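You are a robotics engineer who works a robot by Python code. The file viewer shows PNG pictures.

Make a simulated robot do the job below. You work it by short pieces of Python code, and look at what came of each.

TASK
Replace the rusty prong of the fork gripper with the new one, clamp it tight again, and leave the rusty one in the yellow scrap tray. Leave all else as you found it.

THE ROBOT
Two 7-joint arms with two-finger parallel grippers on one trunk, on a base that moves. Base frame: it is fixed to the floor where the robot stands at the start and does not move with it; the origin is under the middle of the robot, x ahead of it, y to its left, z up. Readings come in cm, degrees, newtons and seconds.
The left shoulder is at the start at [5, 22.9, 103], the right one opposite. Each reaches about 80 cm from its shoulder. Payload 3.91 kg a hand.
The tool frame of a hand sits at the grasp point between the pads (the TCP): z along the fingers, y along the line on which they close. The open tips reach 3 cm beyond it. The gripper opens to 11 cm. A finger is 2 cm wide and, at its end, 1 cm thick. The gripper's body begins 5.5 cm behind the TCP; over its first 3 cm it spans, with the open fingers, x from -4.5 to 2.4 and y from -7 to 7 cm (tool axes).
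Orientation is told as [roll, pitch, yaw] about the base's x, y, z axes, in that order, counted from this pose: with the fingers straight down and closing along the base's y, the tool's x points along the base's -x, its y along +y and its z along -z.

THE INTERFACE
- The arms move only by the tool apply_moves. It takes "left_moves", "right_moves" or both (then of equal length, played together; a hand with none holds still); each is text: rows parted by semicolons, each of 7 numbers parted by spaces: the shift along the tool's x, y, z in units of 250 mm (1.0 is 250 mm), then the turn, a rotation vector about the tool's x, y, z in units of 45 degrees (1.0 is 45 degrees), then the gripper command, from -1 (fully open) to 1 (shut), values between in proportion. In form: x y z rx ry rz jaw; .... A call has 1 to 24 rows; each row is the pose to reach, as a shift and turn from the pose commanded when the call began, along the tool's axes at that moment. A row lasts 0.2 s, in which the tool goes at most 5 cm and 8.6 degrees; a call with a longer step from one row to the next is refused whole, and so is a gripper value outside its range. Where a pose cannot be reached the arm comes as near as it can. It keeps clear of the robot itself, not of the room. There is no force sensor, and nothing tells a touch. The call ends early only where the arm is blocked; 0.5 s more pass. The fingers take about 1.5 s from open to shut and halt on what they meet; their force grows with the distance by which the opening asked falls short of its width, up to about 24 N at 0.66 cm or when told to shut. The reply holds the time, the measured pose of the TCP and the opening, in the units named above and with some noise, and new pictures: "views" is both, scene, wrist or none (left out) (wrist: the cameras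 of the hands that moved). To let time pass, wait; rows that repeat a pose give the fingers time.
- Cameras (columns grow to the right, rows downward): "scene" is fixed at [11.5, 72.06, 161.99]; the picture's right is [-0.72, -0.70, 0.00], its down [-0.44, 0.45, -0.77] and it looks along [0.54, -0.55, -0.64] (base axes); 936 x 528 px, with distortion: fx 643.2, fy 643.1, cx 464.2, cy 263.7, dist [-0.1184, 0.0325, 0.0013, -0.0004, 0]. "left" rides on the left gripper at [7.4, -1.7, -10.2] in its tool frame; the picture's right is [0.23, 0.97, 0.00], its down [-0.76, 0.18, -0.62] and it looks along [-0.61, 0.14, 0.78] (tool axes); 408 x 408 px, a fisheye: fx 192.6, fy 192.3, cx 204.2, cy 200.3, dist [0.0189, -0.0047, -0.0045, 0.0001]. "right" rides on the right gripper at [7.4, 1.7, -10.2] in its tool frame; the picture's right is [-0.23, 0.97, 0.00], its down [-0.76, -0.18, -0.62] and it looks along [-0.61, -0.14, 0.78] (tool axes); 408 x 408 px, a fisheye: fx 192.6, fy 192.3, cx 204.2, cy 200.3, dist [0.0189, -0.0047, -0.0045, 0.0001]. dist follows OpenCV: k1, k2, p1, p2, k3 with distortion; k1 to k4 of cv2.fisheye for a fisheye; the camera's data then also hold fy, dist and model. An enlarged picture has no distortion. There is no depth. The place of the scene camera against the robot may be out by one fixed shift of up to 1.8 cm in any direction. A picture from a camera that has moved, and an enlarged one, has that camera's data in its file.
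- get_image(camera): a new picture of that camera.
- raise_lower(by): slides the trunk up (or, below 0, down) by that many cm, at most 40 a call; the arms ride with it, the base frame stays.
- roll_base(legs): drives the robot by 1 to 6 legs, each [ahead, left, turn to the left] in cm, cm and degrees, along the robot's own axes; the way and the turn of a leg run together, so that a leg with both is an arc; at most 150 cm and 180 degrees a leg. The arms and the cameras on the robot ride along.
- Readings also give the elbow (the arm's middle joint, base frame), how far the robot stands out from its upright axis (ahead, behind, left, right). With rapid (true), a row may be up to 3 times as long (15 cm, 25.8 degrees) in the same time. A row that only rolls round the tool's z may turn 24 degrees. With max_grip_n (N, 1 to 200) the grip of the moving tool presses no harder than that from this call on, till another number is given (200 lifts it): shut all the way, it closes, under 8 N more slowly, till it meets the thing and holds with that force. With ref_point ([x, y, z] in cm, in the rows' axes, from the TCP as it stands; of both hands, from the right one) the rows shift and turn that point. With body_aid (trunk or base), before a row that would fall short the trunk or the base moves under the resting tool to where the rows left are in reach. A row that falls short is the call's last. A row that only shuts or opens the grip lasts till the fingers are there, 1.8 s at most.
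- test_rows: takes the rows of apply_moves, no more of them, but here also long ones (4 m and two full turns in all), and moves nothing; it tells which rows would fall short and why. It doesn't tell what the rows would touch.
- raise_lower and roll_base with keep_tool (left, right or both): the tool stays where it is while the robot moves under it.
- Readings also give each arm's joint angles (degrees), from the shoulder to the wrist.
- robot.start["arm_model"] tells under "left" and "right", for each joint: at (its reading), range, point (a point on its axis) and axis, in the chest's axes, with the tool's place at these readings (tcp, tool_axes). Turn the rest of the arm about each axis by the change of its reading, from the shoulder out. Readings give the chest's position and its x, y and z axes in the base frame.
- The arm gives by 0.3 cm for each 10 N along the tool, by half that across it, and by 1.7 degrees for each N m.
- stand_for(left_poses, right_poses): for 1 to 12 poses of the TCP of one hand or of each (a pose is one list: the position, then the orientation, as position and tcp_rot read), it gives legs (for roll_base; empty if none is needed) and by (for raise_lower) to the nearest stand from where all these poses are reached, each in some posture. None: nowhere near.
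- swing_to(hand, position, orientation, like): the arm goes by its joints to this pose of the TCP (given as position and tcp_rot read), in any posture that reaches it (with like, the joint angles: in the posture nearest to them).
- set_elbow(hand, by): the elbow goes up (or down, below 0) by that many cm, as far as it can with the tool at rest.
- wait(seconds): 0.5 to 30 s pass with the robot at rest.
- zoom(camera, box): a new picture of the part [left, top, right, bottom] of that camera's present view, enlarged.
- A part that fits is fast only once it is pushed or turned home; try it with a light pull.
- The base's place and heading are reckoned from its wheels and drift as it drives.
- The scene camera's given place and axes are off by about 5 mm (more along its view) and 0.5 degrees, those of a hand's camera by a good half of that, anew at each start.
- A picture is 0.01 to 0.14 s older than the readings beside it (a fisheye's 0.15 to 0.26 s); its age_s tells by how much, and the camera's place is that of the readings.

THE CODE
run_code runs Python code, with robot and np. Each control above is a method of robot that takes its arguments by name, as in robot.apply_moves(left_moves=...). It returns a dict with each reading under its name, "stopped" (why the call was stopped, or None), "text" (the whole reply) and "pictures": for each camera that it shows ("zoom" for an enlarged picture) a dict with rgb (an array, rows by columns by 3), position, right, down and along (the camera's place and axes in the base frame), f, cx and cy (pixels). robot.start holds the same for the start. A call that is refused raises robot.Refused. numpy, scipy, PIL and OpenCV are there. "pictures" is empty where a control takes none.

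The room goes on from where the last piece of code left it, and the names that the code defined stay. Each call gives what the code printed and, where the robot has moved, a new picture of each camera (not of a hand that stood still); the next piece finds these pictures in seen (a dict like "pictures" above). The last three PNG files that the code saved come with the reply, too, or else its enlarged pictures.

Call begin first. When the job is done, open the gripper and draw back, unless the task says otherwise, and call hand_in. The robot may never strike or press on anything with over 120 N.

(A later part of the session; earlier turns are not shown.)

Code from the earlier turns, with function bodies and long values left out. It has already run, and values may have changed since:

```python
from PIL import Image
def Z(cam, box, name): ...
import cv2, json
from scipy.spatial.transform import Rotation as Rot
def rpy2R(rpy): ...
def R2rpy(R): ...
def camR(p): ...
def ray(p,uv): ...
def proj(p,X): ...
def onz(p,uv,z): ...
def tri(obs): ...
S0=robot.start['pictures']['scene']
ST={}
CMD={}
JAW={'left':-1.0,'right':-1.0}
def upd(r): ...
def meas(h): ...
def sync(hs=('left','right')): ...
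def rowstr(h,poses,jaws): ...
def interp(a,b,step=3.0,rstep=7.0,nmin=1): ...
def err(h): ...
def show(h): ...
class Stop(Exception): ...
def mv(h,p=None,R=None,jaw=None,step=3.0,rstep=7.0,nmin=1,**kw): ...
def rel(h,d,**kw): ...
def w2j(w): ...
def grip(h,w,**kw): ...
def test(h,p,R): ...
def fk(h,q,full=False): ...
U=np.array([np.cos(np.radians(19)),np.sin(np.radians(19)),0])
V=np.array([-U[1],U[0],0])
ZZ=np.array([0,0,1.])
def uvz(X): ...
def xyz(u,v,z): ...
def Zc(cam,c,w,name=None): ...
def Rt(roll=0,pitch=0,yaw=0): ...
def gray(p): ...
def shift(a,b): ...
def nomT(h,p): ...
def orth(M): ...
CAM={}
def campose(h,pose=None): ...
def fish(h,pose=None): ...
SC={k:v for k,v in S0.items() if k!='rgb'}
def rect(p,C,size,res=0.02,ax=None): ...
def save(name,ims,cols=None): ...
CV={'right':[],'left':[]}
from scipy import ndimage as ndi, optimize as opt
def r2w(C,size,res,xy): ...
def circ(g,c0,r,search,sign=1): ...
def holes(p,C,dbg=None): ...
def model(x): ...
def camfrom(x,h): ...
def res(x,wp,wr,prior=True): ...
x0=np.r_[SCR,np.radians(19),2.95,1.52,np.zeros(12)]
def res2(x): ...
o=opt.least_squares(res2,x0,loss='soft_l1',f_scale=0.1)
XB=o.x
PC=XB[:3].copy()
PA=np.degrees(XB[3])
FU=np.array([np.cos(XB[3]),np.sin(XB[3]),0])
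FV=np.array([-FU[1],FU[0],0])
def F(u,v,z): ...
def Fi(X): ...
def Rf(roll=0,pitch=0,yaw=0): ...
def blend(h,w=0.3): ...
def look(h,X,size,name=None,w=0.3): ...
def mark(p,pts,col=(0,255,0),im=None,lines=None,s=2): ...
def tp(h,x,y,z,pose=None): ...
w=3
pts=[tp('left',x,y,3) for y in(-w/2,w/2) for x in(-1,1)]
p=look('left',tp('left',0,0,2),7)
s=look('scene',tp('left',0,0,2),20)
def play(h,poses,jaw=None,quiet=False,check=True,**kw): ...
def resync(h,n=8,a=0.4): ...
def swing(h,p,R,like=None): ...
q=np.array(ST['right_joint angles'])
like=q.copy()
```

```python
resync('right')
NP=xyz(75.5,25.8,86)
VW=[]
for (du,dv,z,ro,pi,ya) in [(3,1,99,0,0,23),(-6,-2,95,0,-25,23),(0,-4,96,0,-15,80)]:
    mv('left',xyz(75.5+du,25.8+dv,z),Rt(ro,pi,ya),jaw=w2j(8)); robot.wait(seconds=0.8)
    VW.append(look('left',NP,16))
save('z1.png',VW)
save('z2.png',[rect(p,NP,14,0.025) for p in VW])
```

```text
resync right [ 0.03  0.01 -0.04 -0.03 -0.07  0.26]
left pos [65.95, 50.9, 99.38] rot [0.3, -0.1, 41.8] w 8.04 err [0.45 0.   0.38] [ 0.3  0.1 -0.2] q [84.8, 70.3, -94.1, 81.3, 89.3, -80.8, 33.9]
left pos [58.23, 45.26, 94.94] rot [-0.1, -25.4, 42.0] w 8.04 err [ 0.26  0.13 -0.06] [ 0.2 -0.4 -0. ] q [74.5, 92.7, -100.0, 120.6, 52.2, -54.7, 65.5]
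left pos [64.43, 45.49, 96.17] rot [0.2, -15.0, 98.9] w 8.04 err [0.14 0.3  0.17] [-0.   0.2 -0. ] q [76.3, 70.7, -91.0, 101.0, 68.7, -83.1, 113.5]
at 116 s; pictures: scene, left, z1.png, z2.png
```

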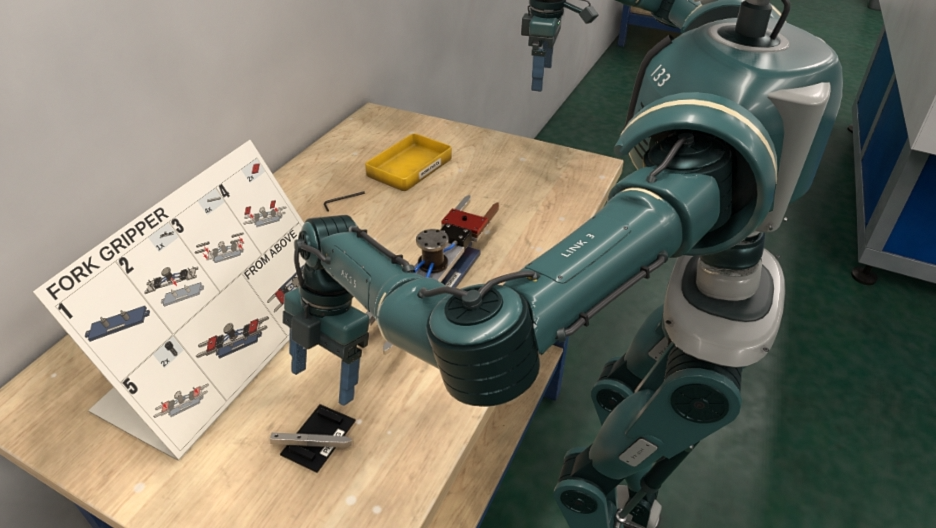

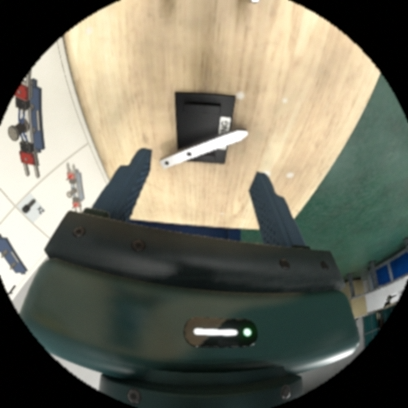

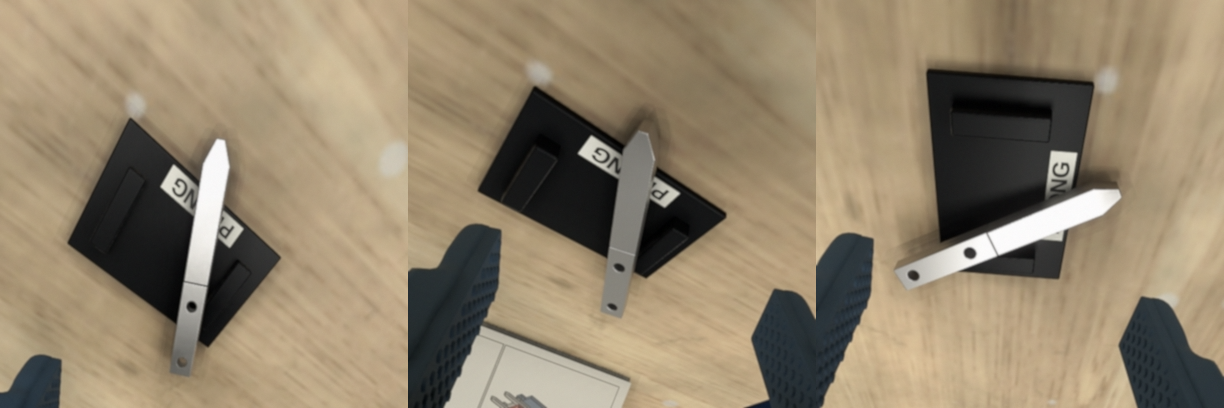

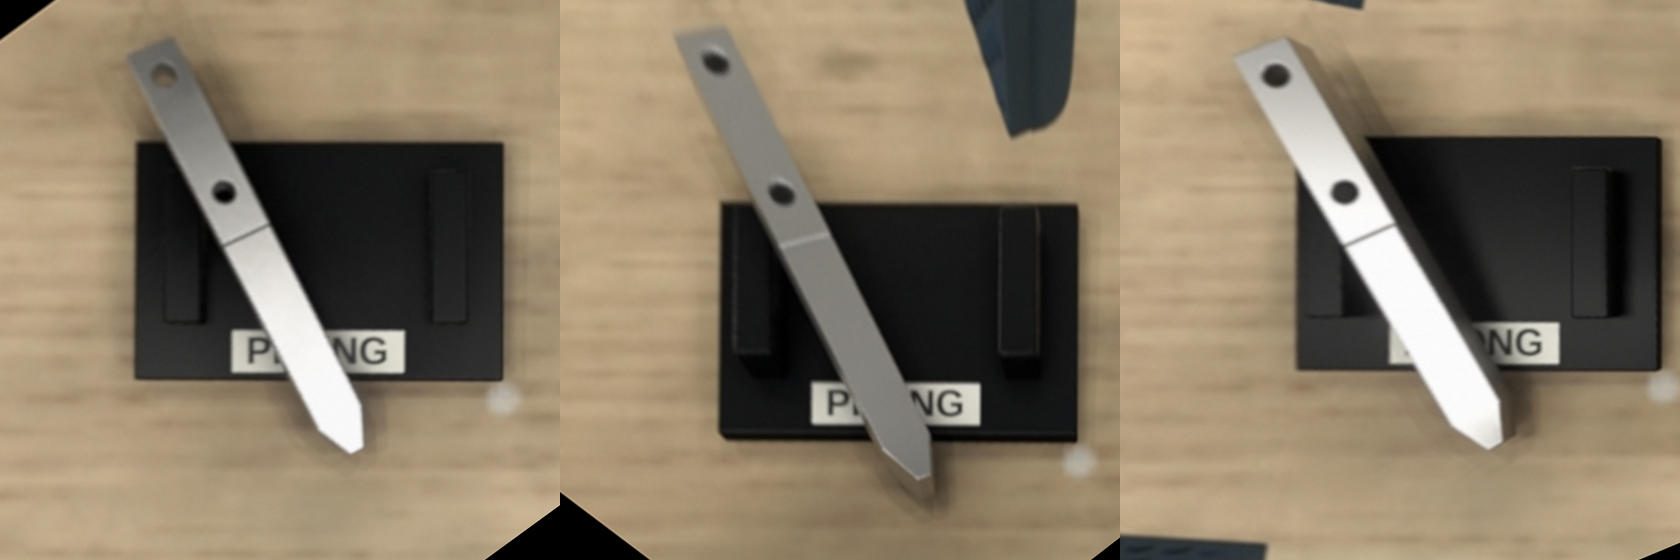

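```python
def rp(p,C,size,res,xy): return (p,proj(p,r2w(C,size,res,xy)))
def trir(ps,C,size,res,xys):
    n=int(size/res)
    return tri([rp(p,C,size,res,(xy[0]%n,xy[1]%n)) for p,xy in zip(ps,xys) if xy is not None])
for n,xys in [('hole1',[(164,73),(715,62),(1276,76)]),('hole2',[(223,192),(782,193),(1345,192)]),('tip',[(357,451),(922,478),(1495,446)]),('spot',[(503,399),(1079,461),(1664,386)]),('label',[(405,330),(980,383),(1560,322)]),('bar',[(430,322),(1000,355),(1572,317)]),('cornerL',[(126,56),(675,35),(1233,58)])]:
    X,e=trir(VW,NP,14,0.025,xys); print(n,uvz(X),e)
```

```text
hole1 [80.528 28.644 86.292] [0.048, 0.052, 0.029]
hole2 [77.697 27.23  85.954] [0.008, 0.03, 0.023]
tip [71.137 23.976 85.138] [0.066, 0.082, 0.019]
spot [72.507 20.029 83.842] [0.028, 0.025, 0.012]
label [74.343 22.71  84.307] [0.036, 0.045, 0.012]
bar [74.514 22.023 84.983] [0.006, 0.011, 0.007]
cornerL [80.896 29.494 86.494] [0.015, 0.024, 0.018]
at 116 s; pictures: none, as the robot has not moved
```

```python
mv('left',xyz(66,17,96),Rt(0,0,20),jaw=w2j(1.5))
resync('left')
mv('left',xyz(66,17,87.6),Rt(0,0,20))
def camshift(ref,p,z):
    """true shift of the camera between two pictures of a flat textured surface (affine ECC -> xyz shift)"""
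    a=gray(ref);b=gray(p)
    a=a-cv2.GaussianBlur(a,(0,0),12);b=b-cv2.GaussianBlur(b,(0,0),12)
    w=np.eye(2,3,dtype=np.float32)
    cc,w=cv2.findTransformECC(a,b,w,cv2.MOTION_AFFINE,(3,100,1e-6),None,5)
    return w,cc
def touchlog(h,zs,box,w0=80):
    prev=Zc(h,box,w0); tot=np.zeros(2)
    for z in zs:
        p=CMD[h][0].copy(); p[2]=z; mv(h,p,quiet=True,check=False); upd(robot.wait(seconds=0.5))
        cur=Zc(h,box,w0); w,cc=camshift(prev,cur,0); s=w@[204,204,1]-204; tot+=s; prev=cur
        e=err(h)[0]; print(round(z,2),ST[h+'_position'][2],'shift',s.round(1),tot.round(1),round(cc,2))
        if e[2]>0.33: break
    return cur
c=touchlog('left',np.arange(87.45,86.35,-0.15),(330,120))
Image.fromarray(c['rgb']).save('z1.png')
rel('left',[0,0,4])
```

```text
left pos [57.09, 37.54, 96.19] rot [0.3, -0.2, 38.8] w 1.54 err [ 0.22 -0.02  0.19] [ 0.4  0.  -0.2] q [72.3, 84.8, -89.9, 120.1, 79.3, -75.9, 56.5]
resync left [0.17 0.06 0.2  0.34 0.08 0.01]
left pos [57.04, 37.47, 87.41] rot [-0.2, -0.2, 38.9] w 1.54 err [ 0.17 -0.09 -0.19] [-0.  -0.3 -0.1] q [65.4, 78.6, -98.4, 112.4, 71.6, -62.1, 58.7]
87.45 87.35 shift [ 3.7 -0.2] [ 3.7 -0.2] 0.99
87.3 87.22 shift [ 2. -1.] [ 5.7 -1.2] 1.0
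87.15 87.1 shift [ 2.1 -0.9] [ 7.7 -2.1] 1.0
87.0 87.07 shift [ 0.2 -0.5] [ 7.9 -2.6] 1.0
86.85 87.07 shift [ 0.7 -0.2] [ 8.6 -2.8] 1.0
86.7 87.07 shift [-0.4 -0.2] [ 8.2 -3. ] 1.0
left pos [56.83, 37.63, 90.64] rot [-0.1, -0.2, 38.9] w 1.53 err [-0.04  0.07 -0.06] [ 0.  -0.2 -0.1] q [67.5, 81.6, -95.4, 115.7, 74.1, -66.6, 57.5]
at 131 s; pictures: scene, left, z1.png
```

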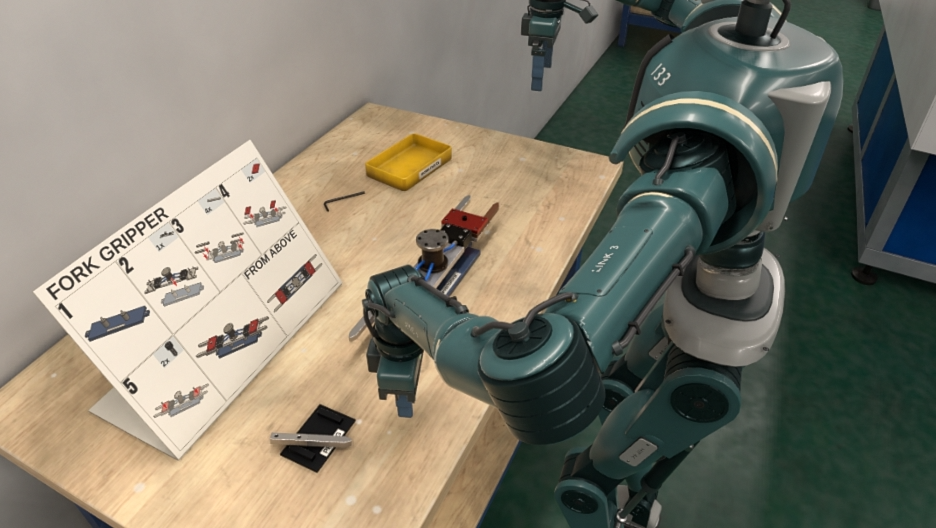

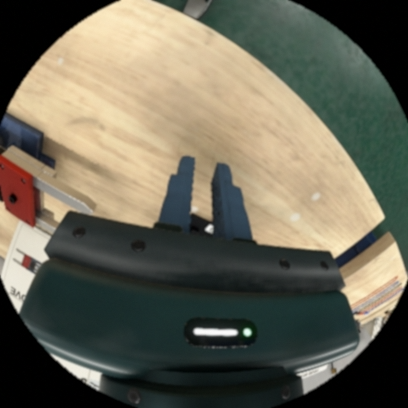

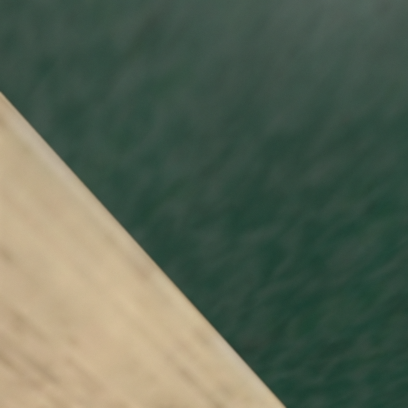

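```python
def res2(x):
    return np.r_[res(x,0.3,0.3),(x[4]-3.1)*20,(x[5]-1.6)*20,(x[2]-90.66)*20]
o=opt.least_squares(res2,x0,loss='soft_l1',f_scale=0.1);XB=o.x
e=res(XB,0.3,0.3,False).reshape(-1,10);print(np.sqrt((e[:,:2]**2).mean()))
print(uvz(XB[:3]),np.degrees(XB[3]),XB[6:9],XB[12:15])
for h in CV: CAM[h]=camfrom(XB,h)
PC=XB[:3].copy()
for p in VW: p.update(campose('left',p['pose']))
TZ=84.02
Rg=Rt(0,-6.3,26.4); G=xyz(77.34,27.05,86.08)
PG=G+Rg[:,2]*(0.6-3.05)
mv('left',xyz(70,22,96),Rg,jaw=w2j(2.4))
mv('left',PG-Rg[:,2]*5,Rg)
mv('left',PG-Rg[:,2]*1.3,Rg); robot.wait(seconds=0.5)
p=look('left',G,12); s=look('scene',G,16)
pts=[G+Rg@np.array([x,y,0]) for x in(-3.6,0,7) for y in(-0.6,0.6)]
save('z1.png',[mark(p,pts,s=1.3),s['rgb']])
```

```text
0.056191635923979216
[ 76.26  -24.483  90.66 ] 18.745190267883675 [-0.653 -0.087 -0.286] [-0.228  0.11  -0.002]
left pos [59.05, 43.64, 95.93] rot [0.0, -6.0, 45.4] w 2.44 err [ 0.03  0.05 -0.07] [-0.2  0.2 -0. ] q [72.2, 85.1, -89.5, 111.3, 77.1, -70.9, 55.0]
left pos [63.91, 50.24, 93.35] rot [0.0, -5.9, 45.4] w 2.44 err [ 0.16  0.07 -0.14] [-0.3  0.3 -0. ] q [70.6, 74.6, -88.2, 88.6, 81.0, -68.5, 42.3]
left pos [64.06, 50.53, 89.63] rot [0.0, -6.0, 45.4] w 2.44 err [ 0.03  0.07 -0.18] [-0.2  0.2 -0. ] q [71.9, 71.9, -95.5, 84.9, 81.8, -62.3, 42.2]
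at 134 s; pictures: scene, left, z1.png
```

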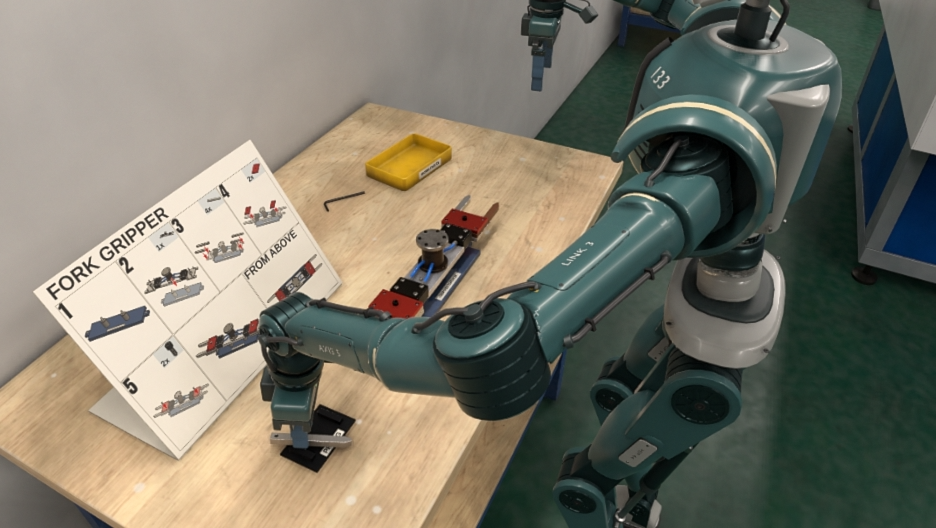

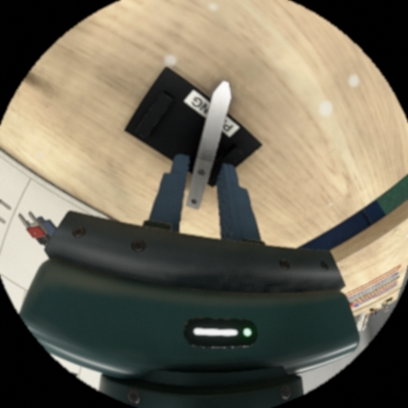

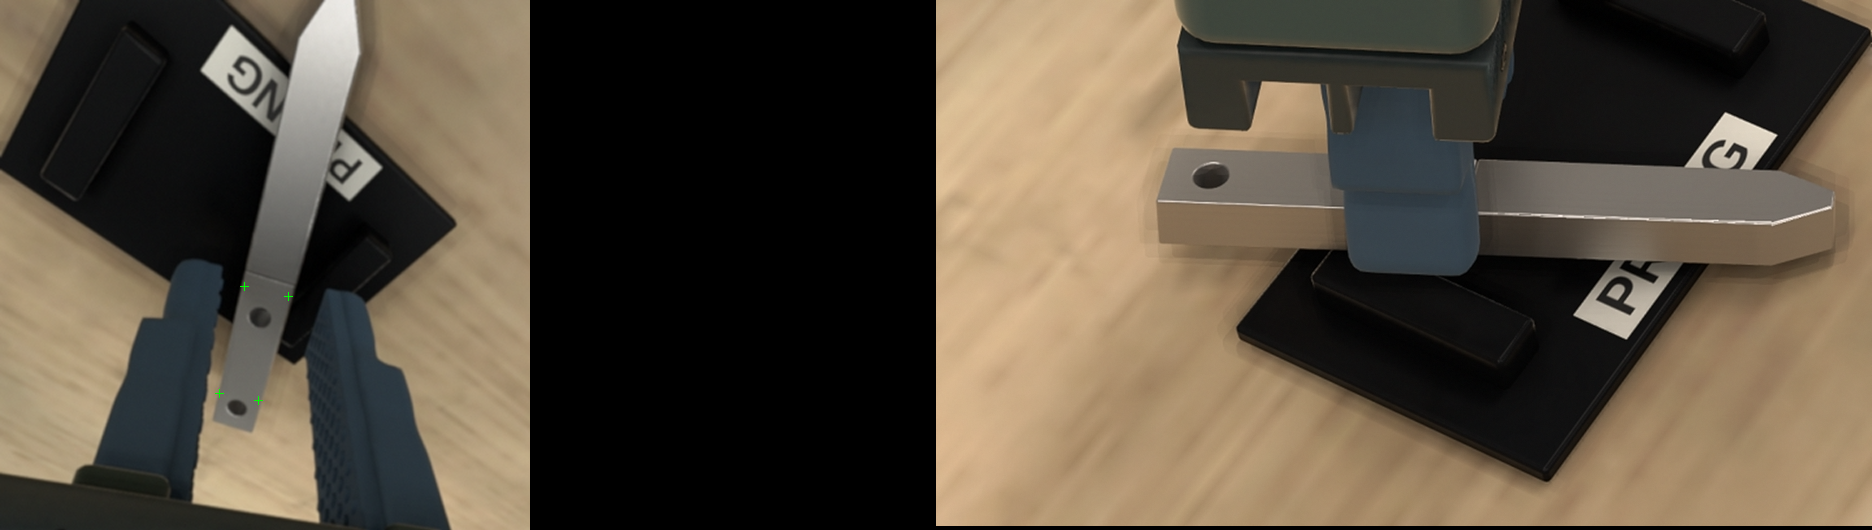

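```python
mv('left',PG-Rg[:,2]*0.2,Rg,step=0.6)
grip('left',0)
robot.wait(seconds=0.5)
a=look('left',G,12)
rel('left',[0,0,1.5],step=0.5)
rel('left',[0,0,5])
robot.wait(seconds=0.5)
b=look('left',tp('left',0,0,2.6),12); s=look('scene',tp('left',0,0,2.6),22)
save('z1.png',[a,b]); save('z2.png',[s])
```

```text
left pos [64.12, 50.59, 88.61] rot [0.0, -6.1, 45.4] w 2.44 err [ 0.    0.04 -0.1 ] [-0.1  0.1  0. ] q [70.7, 71.1, -95.7, 83.6, 81.8, -60.9, 41.9]
left pos [64.13, 50.59, 88.62] rot [0.1, -6.1, 45.4] w 1.31 err [ 0.01  0.04 -0.09] [-0.1  0.2  0. ] q [70.7, 71.1, -95.7, 83.6, 81.7, -60.9, 42.0]
left pos [64.03, 50.61, 90.01] rot [0.0, -6.1, 45.4] w 1.29 err [-0.09  0.06 -0.2 ] [-0.1  0.1  0. ] q [72.0, 72.4, -94.7, 85.2, 81.8, -63.1, 42.0]
left pos [64.17, 50.53, 94.99] rot [0.0, -6.1, 45.4] w 1.29 err [ 0.05 -0.02 -0.22] [-0.1  0.1  0. ] q [76.1, 75.0, -91.4, 88.7, 82.5, -70.5, 41.7]
at 139 s; pictures: scene, left, z1.png, z2.png
```

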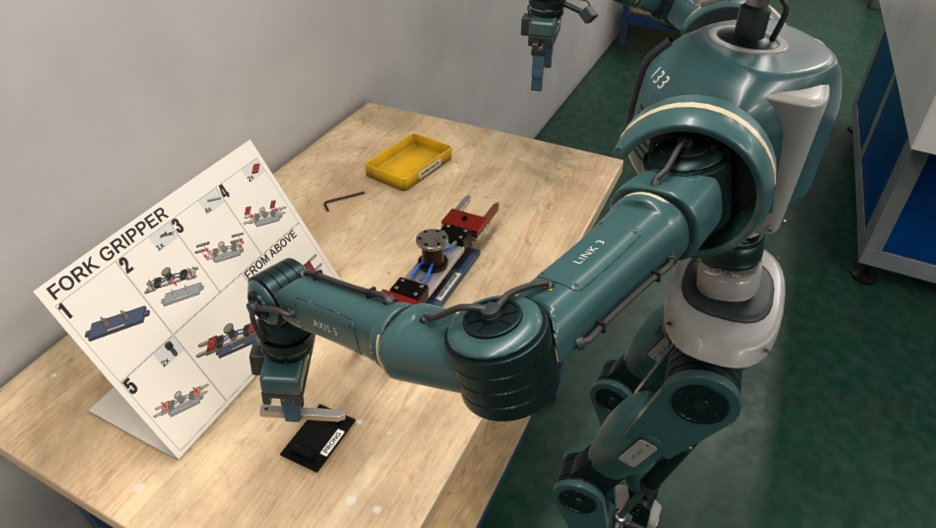

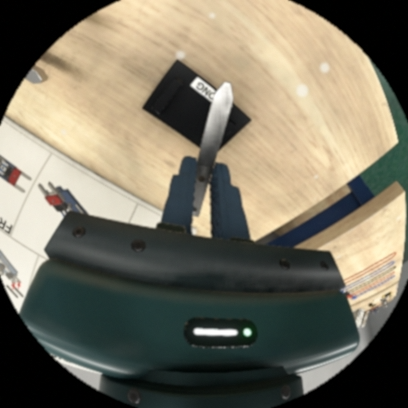

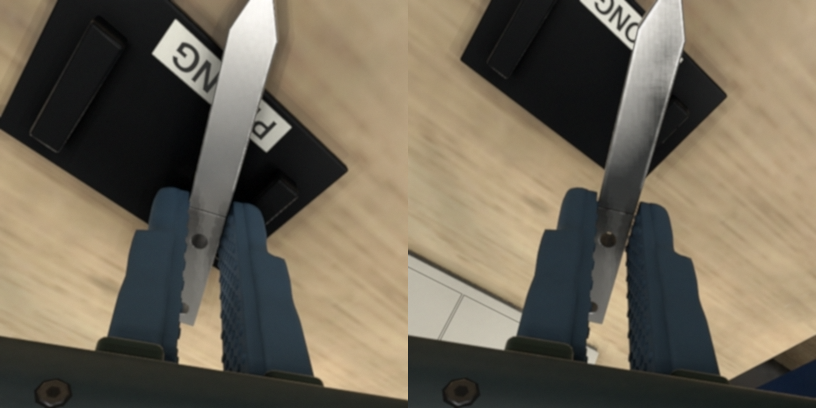

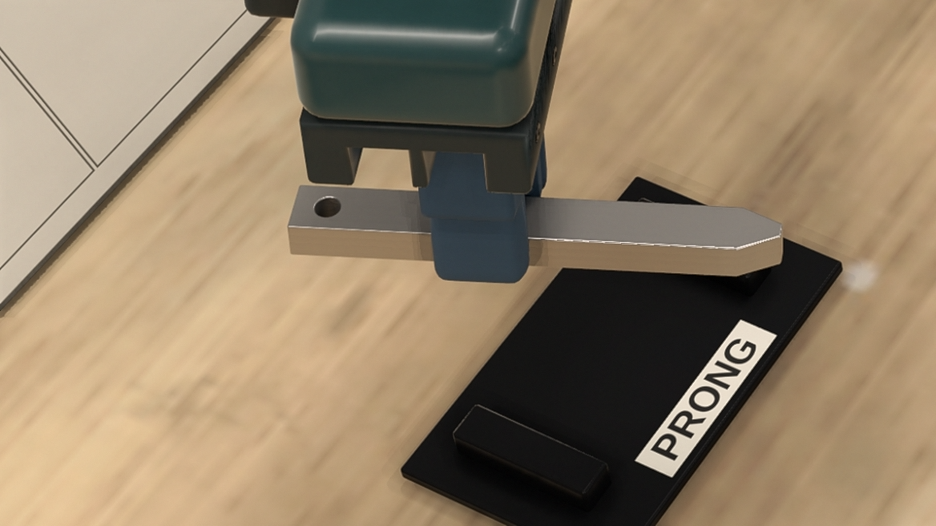

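```python
mv('left',xyz(66,15,100),Rt(0,0,30))
mv('left',xyz(64.5,-5,100),Rt(0,0,50))
mv('left',xyz(64.5,-19,97),Rt(0,0,65))
mv('left',xyz(64.5,-19,88.4),Rt(0,0,65))
robot.wait(seconds=0.5)
c=touchlog('left',np.arange(88.2,87.0,-0.2),(110,130))
s=look('scene',tp('left',0,0,2.6),22)
save('z1.png',[c,s])
```

```text
left pos [57.56, 35.76, 99.98] rot [-0.1, 0.2, 48.6] w 1.29 err [ 0.04  0.09 -0.02] [-0.2  0.1 -0.4] q [77.3, 84.6, -87.3, 123.8, 83.7, -82.5, 69.3]
left pos [62.52, 16.35, 100.04] rot [0.0, 0.0, 68.9] w 1.29 err [-0.09  0.08  0.04] [ 0.   0.  -0.1] q [78.2, 50.4, -89.0, 131.7, 78.9, -89.0, 131.3]
left pos [67.03, 2.84, 96.88] rot [0.0, 0.2, 83.9] w 1.29 err [-0.14 -0.19 -0.12] [-0.2  0.  -0.1] q [74.1, 21.0, -91.4, 116.8, 73.6, -90.2, 160.9]
left pos [67.02, 2.93, 88.46] rot [-0.2, 0.3, 83.8] w 1.29 err [-0.15 -0.1   0.06] [-0.3 -0.2 -0.2] q [66.5, 20.3, -98.8, 110.0, 63.3, -82.1, 158.0]
88.2 88.27 shift [2.  4.5] [2.  4.5] 1.0
88.0 87.98 shift [-5.4  1.1] [-3.4  5.5] 0.99
87.8 87.94 shift [-4.1  0.9] [-7.5  6.4] 0.99
87.6 87.71 shift [-5.6 -0.8] [-13.1   5.6] 0.99
87.4 87.68 shift [-1.1  0.2] [-14.1   5.8] 1.0
87.2 87.61 shift [-0.7 -0.3] [-14.8   5.5] 1.0
at 151 s; pictures: scene, left, z1.png
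```

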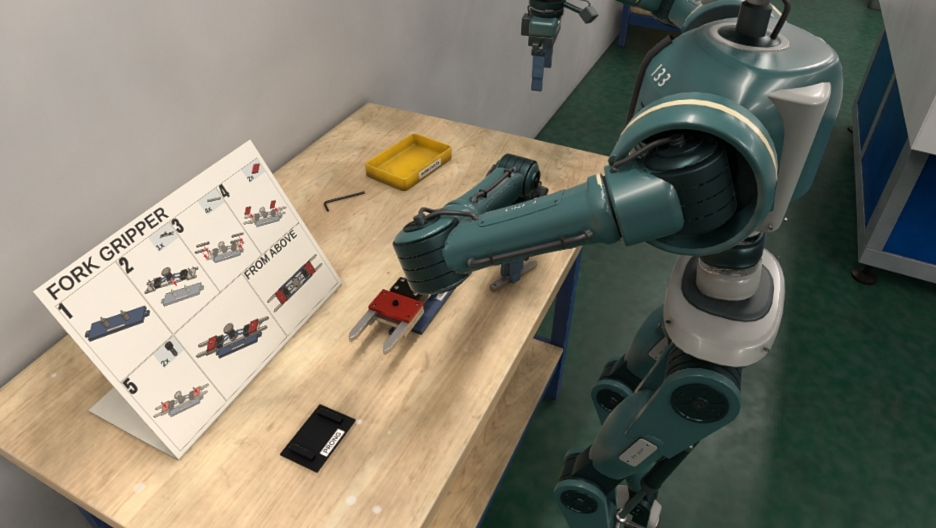

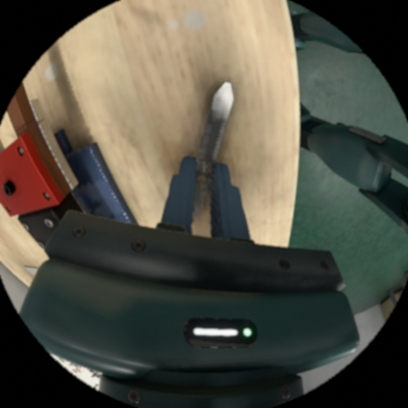

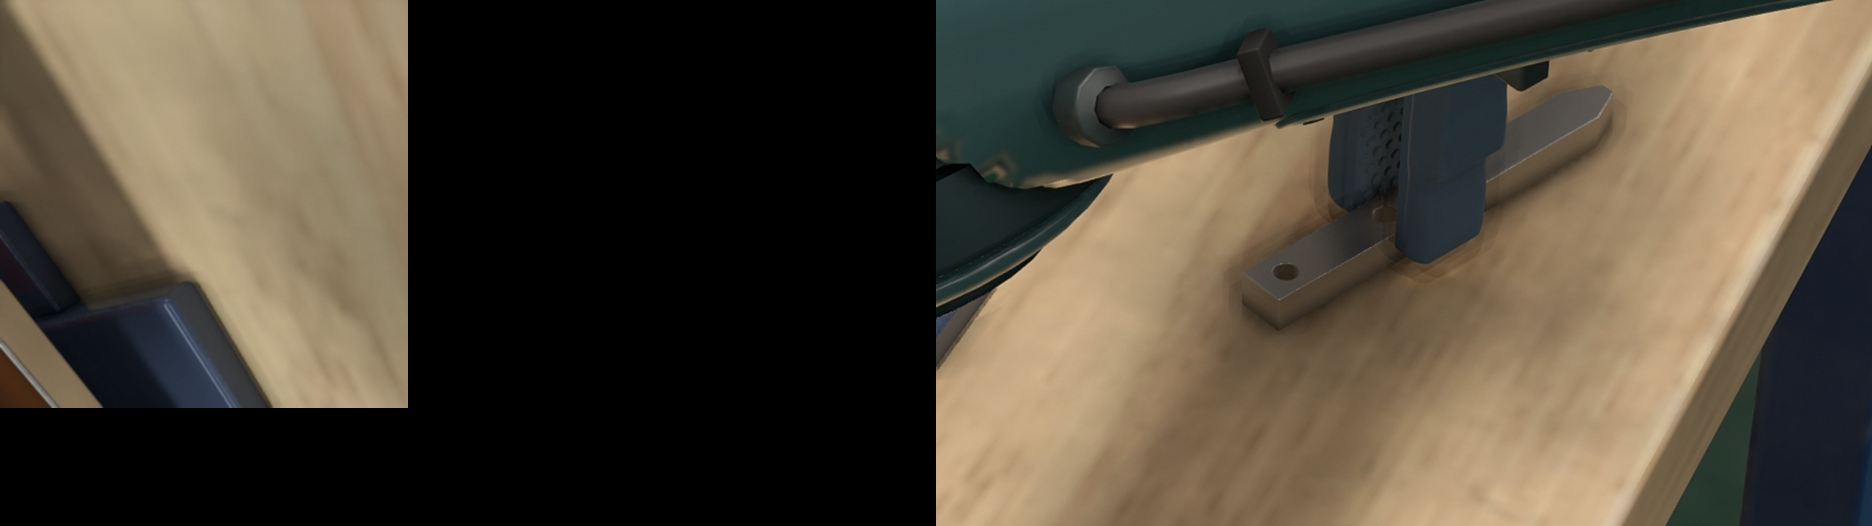

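```python
mv('left',xyz(64.5,-19,87.55),quiet=True)
grip('left',2.6); robot.wait(seconds=0.5)
rel('left',[0,0,10])
mv('left',xyz(66,8,108),Rt(0,0,0))
# recalibrate the scene camera against the pins (shift only)
s=look('scene',PC,16)
hs=[F(a*3.1,b*1.6,0) for a in(-1,1) for b in(-1,1)]
save('z1.png',[mark(s,hs,s=1)])
for n,uv,z in [('key long end',(364,193),84.3),('key bend',(325,202),84.3),('key short end',(327,210),84.3),('tray',(408,160),86)]:
    print(n,uvz(onz(S0,uv,z)))
print(ST['chest position'],ST['trunk travel left (down, up)'])
for pit in (-30,-40,-50):
    R=Rt(0,pit,48); P=xyz(105.5,-31.5,84.3)-R[:,2]*2.5
    print(pit,test('right',P,R))
```

```text
left pos [66.94, 2.91, 87.62] rot [-0.2, 0.2, 83.8] w 2.57 err [-0.23 -0.12  0.07] [-0.2 -0.2 -0.2] q [65.6, 20.1, -99.3, 109.2, 62.3, -81.5, 157.8]
left pos [67.06, 3.04, 97.42] rot [-0.3, 0.3, 83.8] w 2.57 err [-0.11  0.01 -0.13] [-0.3 -0.3 -0.2] q [74.5, 21.3, -90.6, 117.4, 74.2, -90.8, 160.8]
left pos [59.74, 29.05, 107.92] rot [-0.2, 0.0, 18.6] w 2.57 err [-0.06 -0.   -0.08] [-0.2 -0.1 -0.4] q [85.3, 75.1, -79.6, 129.5, 92.9, -95.2, 54.1]
key long end [105.144 -33.78   84.3  ]
key bend [110.969 -27.179  84.3  ]
key short end [108.803 -24.826  84.3  ]
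tray [101.823 -47.9    86.   ]
[37.12, -9.56, 124.68] [-46.4, 3.9]
-30 right hand would fall short: row 1 (row 1: the arm is stretched; short by 4.9 cm and 5.0 degrees; no clear posture reaches the last pose from here; it does with the base 10.0 cm ahead and 0.0 to the left; with body_aid the robot looks for a place from which the rows are in reach)
-40 right hand would fall short: row 1 (row 1: joint 4 at its end (1 is at the shoulder); short by 3.0 cm and 4.0 degrees; the last pose is in reach with the trunk moved by -10.0 cm; with body_aid the robot looks for a place from which the rows are in reach)
-50 right hand would fall short: row 1 (row 1: the arm is stretched; short by 2.1 cm and 3.0 degrees; the last pose is in reach with the trunk moved by -5.0 cm; with body_aid the robot looks for a place from which the rows are in reach)
at 156 s; pictures: scene, left, z1.png
```

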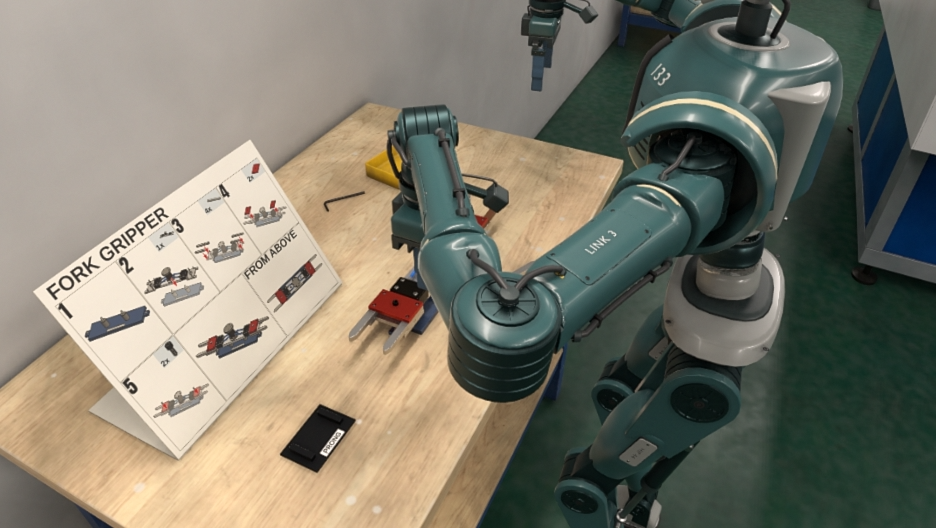

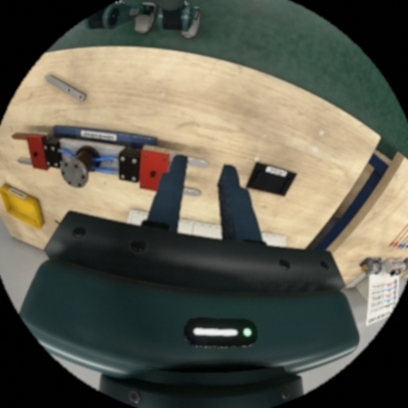

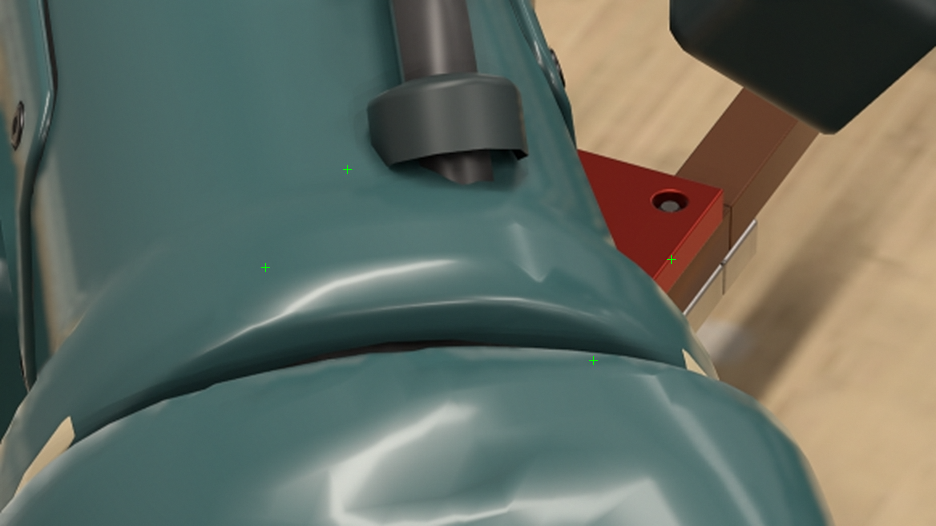

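```python
HOME=ST['robot x, y, heading']; HOMEC=np.array(ST['chest position']); print(HOME)
r=upd(robot.roll_base(legs=[[-4,-2,0],[0,0,30]])); print(r['text']); sync()
print('chest',uvz(np.array(ST['chest position'])))
for pit in (-10,-20,-30):
    R=Rt(0,pit,48); P=xyz(106,-32.6,84.3)-R[:,2]*2.7
    print(pit,test('right',P,R))
```

```text
[37.26, -9.08, 19.2]
t: 158.9
left_position: [34.46, 32.08, 107.82]
left_tcp_rot: [-0.1, 0.2, 48.6]
left_gripper_width: 2.57
left_joint angles: [85.2, 75.0, -79.7, 129.5, 92.9, -95.1, 54.2]
left_elbow: [4.5, 33.14, 124.06]
right_position: [83.61, -2.78, 112.06]
right_tcp_rot: [-0.1, 0.0, 59.1]
right_gripper_width: 11.01
right_joint angles: [77.0, 66.3, -61.9, 114.4, 91.8, -106.9, 36.8]
right_elbow: [84.75, -31.71, 122.29]
trunk travel left (down, up): [-46.5, 3.8]
robot x, y, heading: [34.32, -12.83, 48.8]
stands out: [44.7, 29.5, 58.7, 57.5]
chest position: [34.16, -12.61, 124.59]
chest axes: [[0.6575, 0.7534, 0.0], [-0.7534, 0.6575, 0.0003], [0.0002, -0.0002, 1.0]]
chest [ 28.194 -23.044 124.59 ]
-10 right hand would fall short: row 1 (row 1: the arm is stretched; short by 1.9 cm and 1.0 degrees; the last pose is in reach with the trunk moved by -10.0 cm; with body_aid the robot looks for a place from which the rows are in reach)
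-20 every row is in reach
-30 every row is in reach
at 159 s; pictures: scene, right, left
```

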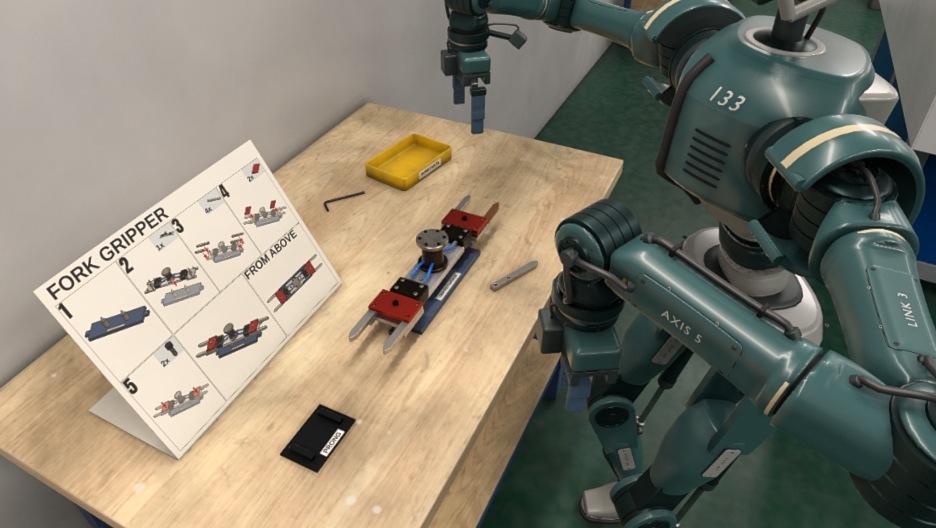

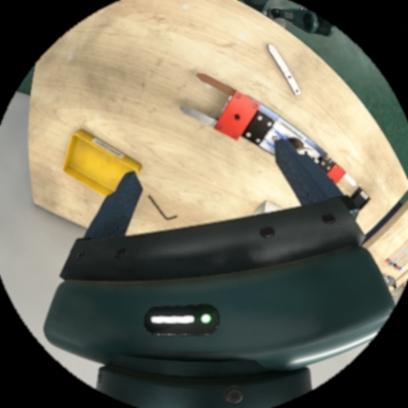

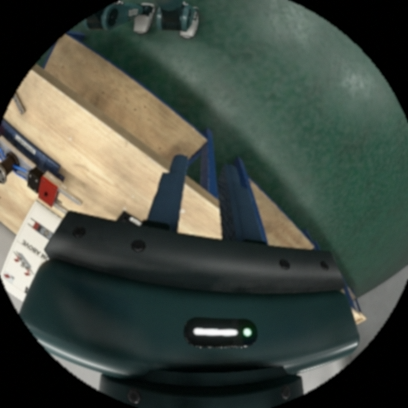

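```python
REF_fork=look('scene',PC+[0,0,-1],18); REF_key=Zc('scene',(345,200),156); REF_all=robot.get_image(camera='scene')['pictures']['scene']
mv('right',xyz(88,-36,112),Rt(0,-12,48),jaw=w2j(6))
rel('left',[0,0,8])
r=upd(robot.raise_lower(by=-12)); sync(); resync('right')
KC=xyz(108,-30,84.3); KV=[]
for (u,v,z,ro,pi,ya) in [(100,-35,97,0,-15,48),(104,-29,95,0,-15,10),(105,-33,93,0,-12,85)]:
    mv('right',xyz(u,v,z),Rt(ro,pi,ya)); robot.wait(seconds=0.5)
    KV.append(look('right',KC,13))
save('z1.png',[rect(p,KC,12,0.02) for p in KV])
save('z2.png',[REF_fork])
```

```text
right pos [94.77, -5.62, 112.05] rot [0.1, -11.9, 67.0] w 6.01 err [-0.16 -0.23  0.05] [-0.1  0.1  0. ] q [72.8, 75.5, -58.5, 101.1, 87.5, -93.5, 5.9]
left pos [34.41, 32.14, 115.85] rot [-0.2, 0.2, 48.6] w 2.57 err [-0.05  0.06  0.03] [-0.1 -0.1  0. ] q [93.5, 72.1, -71.8, 125.9, 104.1, -106.5, 55.8]
resync right [ 0.03 -0.08 -0.03 -0.03 -0.01 -0.02]
right pos [105.85, -0.62, 97.05] rot [-0.1, -14.8, 67.1] w 6.01 err [-0.1  -0.08  0.05] [-0.2 -0.   0.1] q [75.1, 59.0, -59.9, 68.0, 79.4, -88.4, -12.5]
right pos [107.65, 6.59, 94.72] rot [0.2, -14.8, 29.3] w 6.01 err [-0.13  0.15 -0.28] [0.1 0.3 0.4] q [80.4, 43.8, -67.2, 53.3, 68.2, -85.2, 26.4]
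right pos [109.88, 2.98, 92.96] rot [0.0, -12.1, 104.2] w 6.01 err [-0.14 -0.   -0.04] [0.1 0.  0.2] q [84.2, 35.5, -63.3, 19.6, 78.1, -89.6, -72.6]
at 175 s; pictures: scene, right, left, z1.png, z2.png
```

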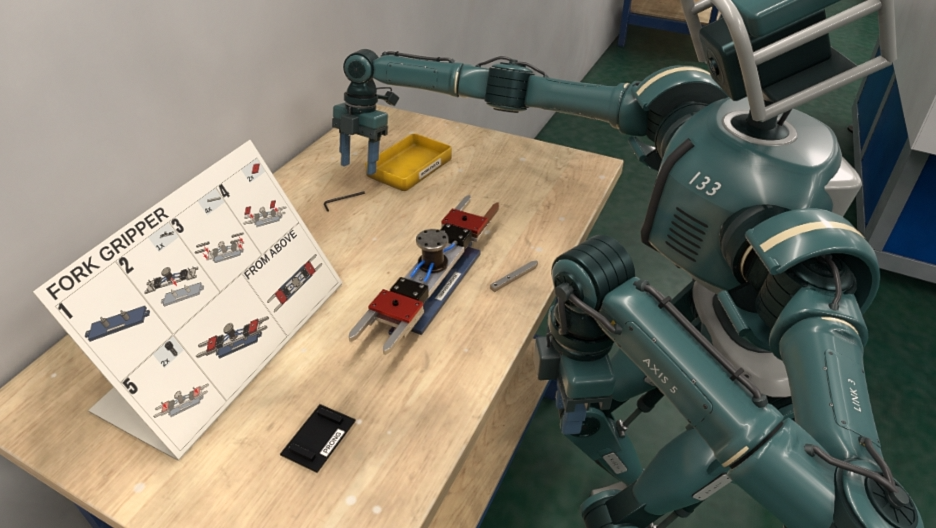

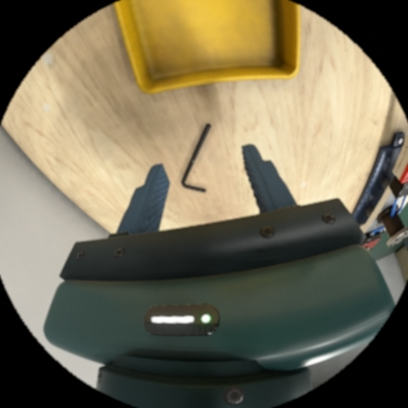

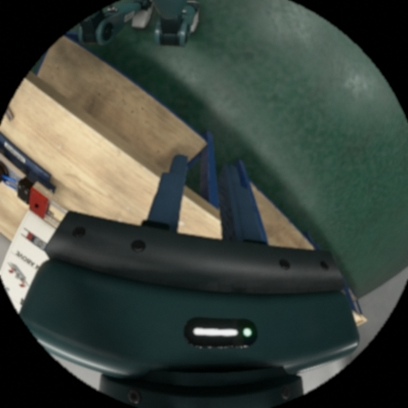

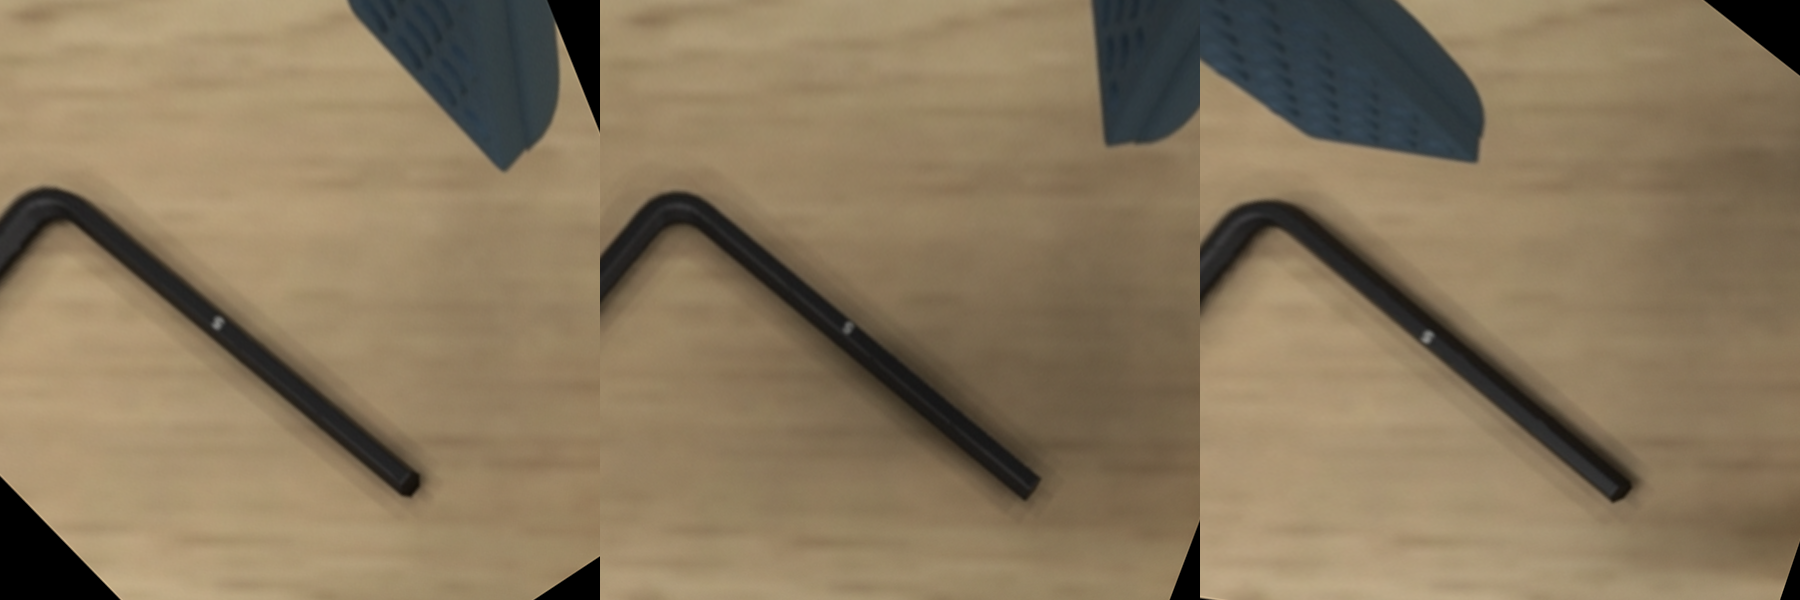

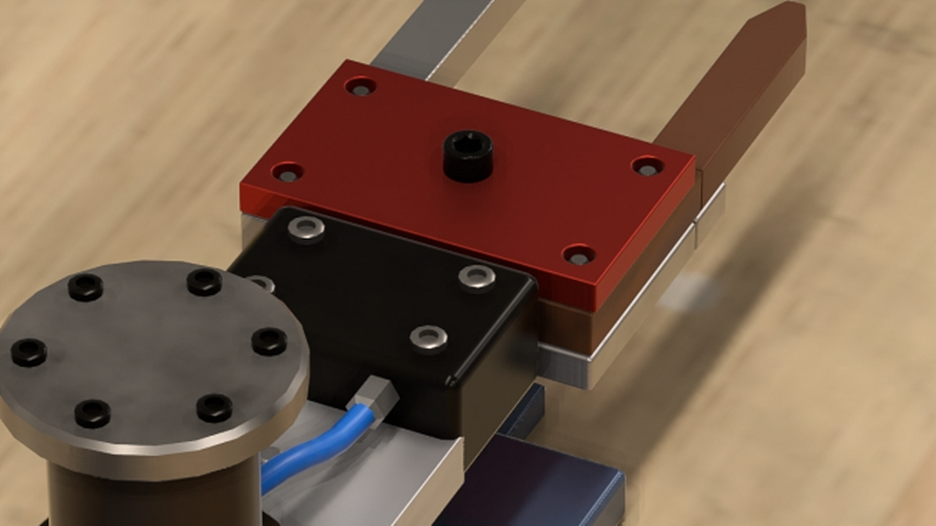

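```python
X,e=trir(KV,KC,12,0.02,[(217,323),(848,328),(1428,337)]);print(uvz(X),e)
KC2=xyz(107.5,-28,84.27)
mv('right',xyz(107,-28,94),Rt(0,-12,50)); robot.wait(seconds=0.5)
p=look('right',KC2,14); KV.append(p)
im=rect(p,KC2,14,0.015); save('z1.png',[im])
g=cv2.cvtColor(im,cv2.COLOR_RGB2GRAY); m=(g<75)&(im[...,2].astype(int)-im[...,0]<12)&(im.sum(2)>0)
m=ndi.binary_opening(ndi.binary_fill_holes(m),iterations=3); lab,n=ndi.label(m); k=lab[tuple(np.array(np.nonzero(m)).T[np.argmin(((np.array(np.nonzero(m)).T-466)**2).sum(1))])]
yy,xx=np.nonzero(lab==k); P=np.array([uvz(r2w(KC2,14,0.015,(x,y)))[:2] for x,y in zip(xx[::3],yy[::3])])
a=np.radians(50);el=-np.array([np.cos(a),np.sin(a)]);es=np.array([el[1],-el[0]])
for it in range(3):
    l=P@el;s=P@es; sel=l>l.min()+1.5; c=np.polyfit(l[sel],s[sel],1); a2=np.arctan(c[0]); el,es=el*np.cos(a2)+es*np.sin(a2),es*np.cos(a2)-el*np.sin(a2)
l=P@el;s=P@es; s0=np.mean(s[l>l.min()+1.5]); sel=s>s0+1.2; l0=np.mean(l[sel])
print('az',np.degrees(np.arctan2(-el[1],-el[0])),'corner',l0*el+s0*es,'long',l.max()-l0,'short',s.max()-s0,'width',np.ptp(s[l>l.min()+1.5]),es)
```

```text
[107.048 -28.913  84.933] [0.165, 0.068, 0.114]
right pos [109.99, 8.46, 93.83] rot [-0.2, -11.9, 69.1] w 6.01 err [-0.3   0.1  -0.17] [-0.2 -0.1  0.1] q [87.7, 25.5, -63.8, 10.1, 71.7, -82.6, -36.9]
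az 50.75073338600751 corner [110.232 -25.357] long 9.386626575152661 short 3.3359312598500708 width 1.09367452955658 [-0.774  0.633]
at 178 s; pictures: scene, right, z1.png
```

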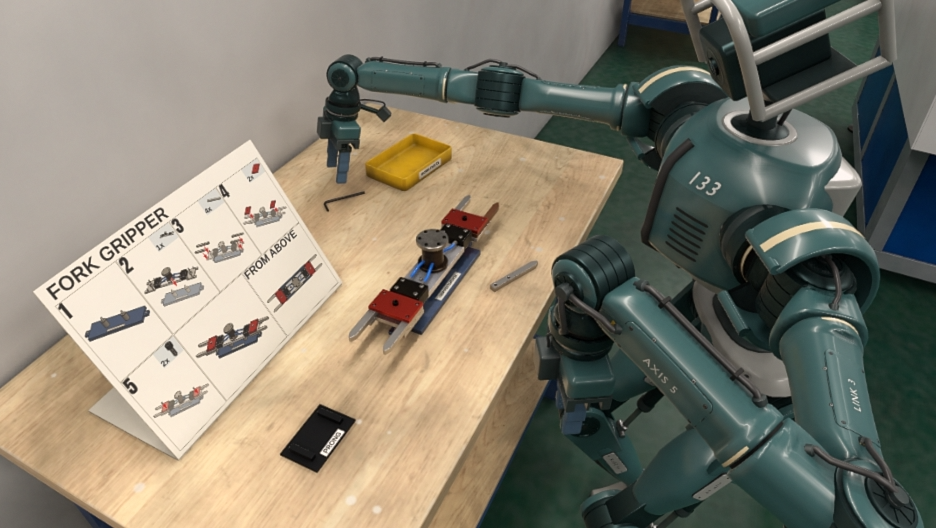

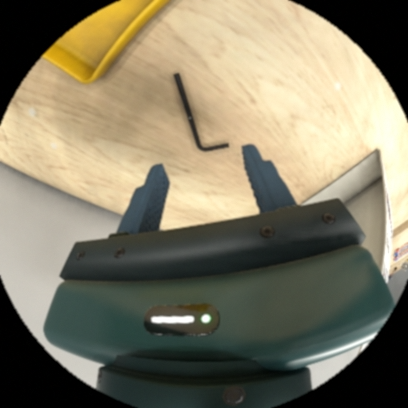

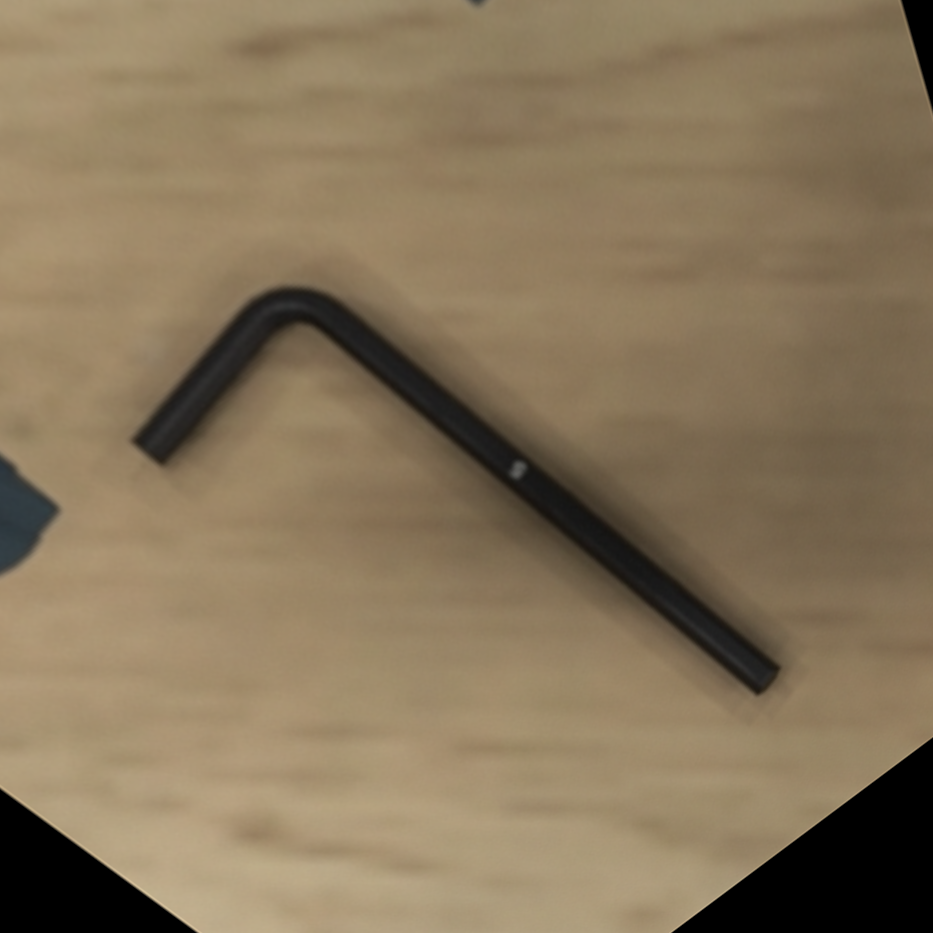

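```python
KAZ=50.75; KEYC=xyz(110.17,-25.38,84.27); KEL=-(U*np.cos(np.radians(KAZ))+V*np.sin(np.radians(KAZ)))
Rk=Rt(0,-10,KAZ); GK=KEYC+KEL*7.6; PK=GK-Rk[:,2]*2.85
print(uvz(PK))
mv('right',PK+[0,0,4],Rk,jaw=w2j(2.0))
mv('right',PK+[0,0,1.2],Rk); robot.wait(seconds=0.5)
a=look('right',GK,7)
save('z1.png',[mark(a,[GK,GK+KEL*1.7,KEYC],s=1.5)])
```

```text
[105.048 -31.649  87.077]
right pos [109.44, 4.43, 90.98] rot [-0.3, -10.2, 69.9] w 1.99 err [-0.19  0.15 -0.1 ] [ 0.1 -0.3  0.1] q [79.2, 40.1, -65.9, 35.6, 75.8, -83.9, -27.7]
right pos [109.64, 4.34, 88.18] rot [0.0, -10.1, 69.8] w 1.99 err [ 0.01  0.06 -0.1 ] [ 0.1 -0.   0. ] q [76.8, 38.4, -65.3, 32.1, 75.7, -81.1, -29.8]
at 180 s; pictures: scene, right, z1.png
```

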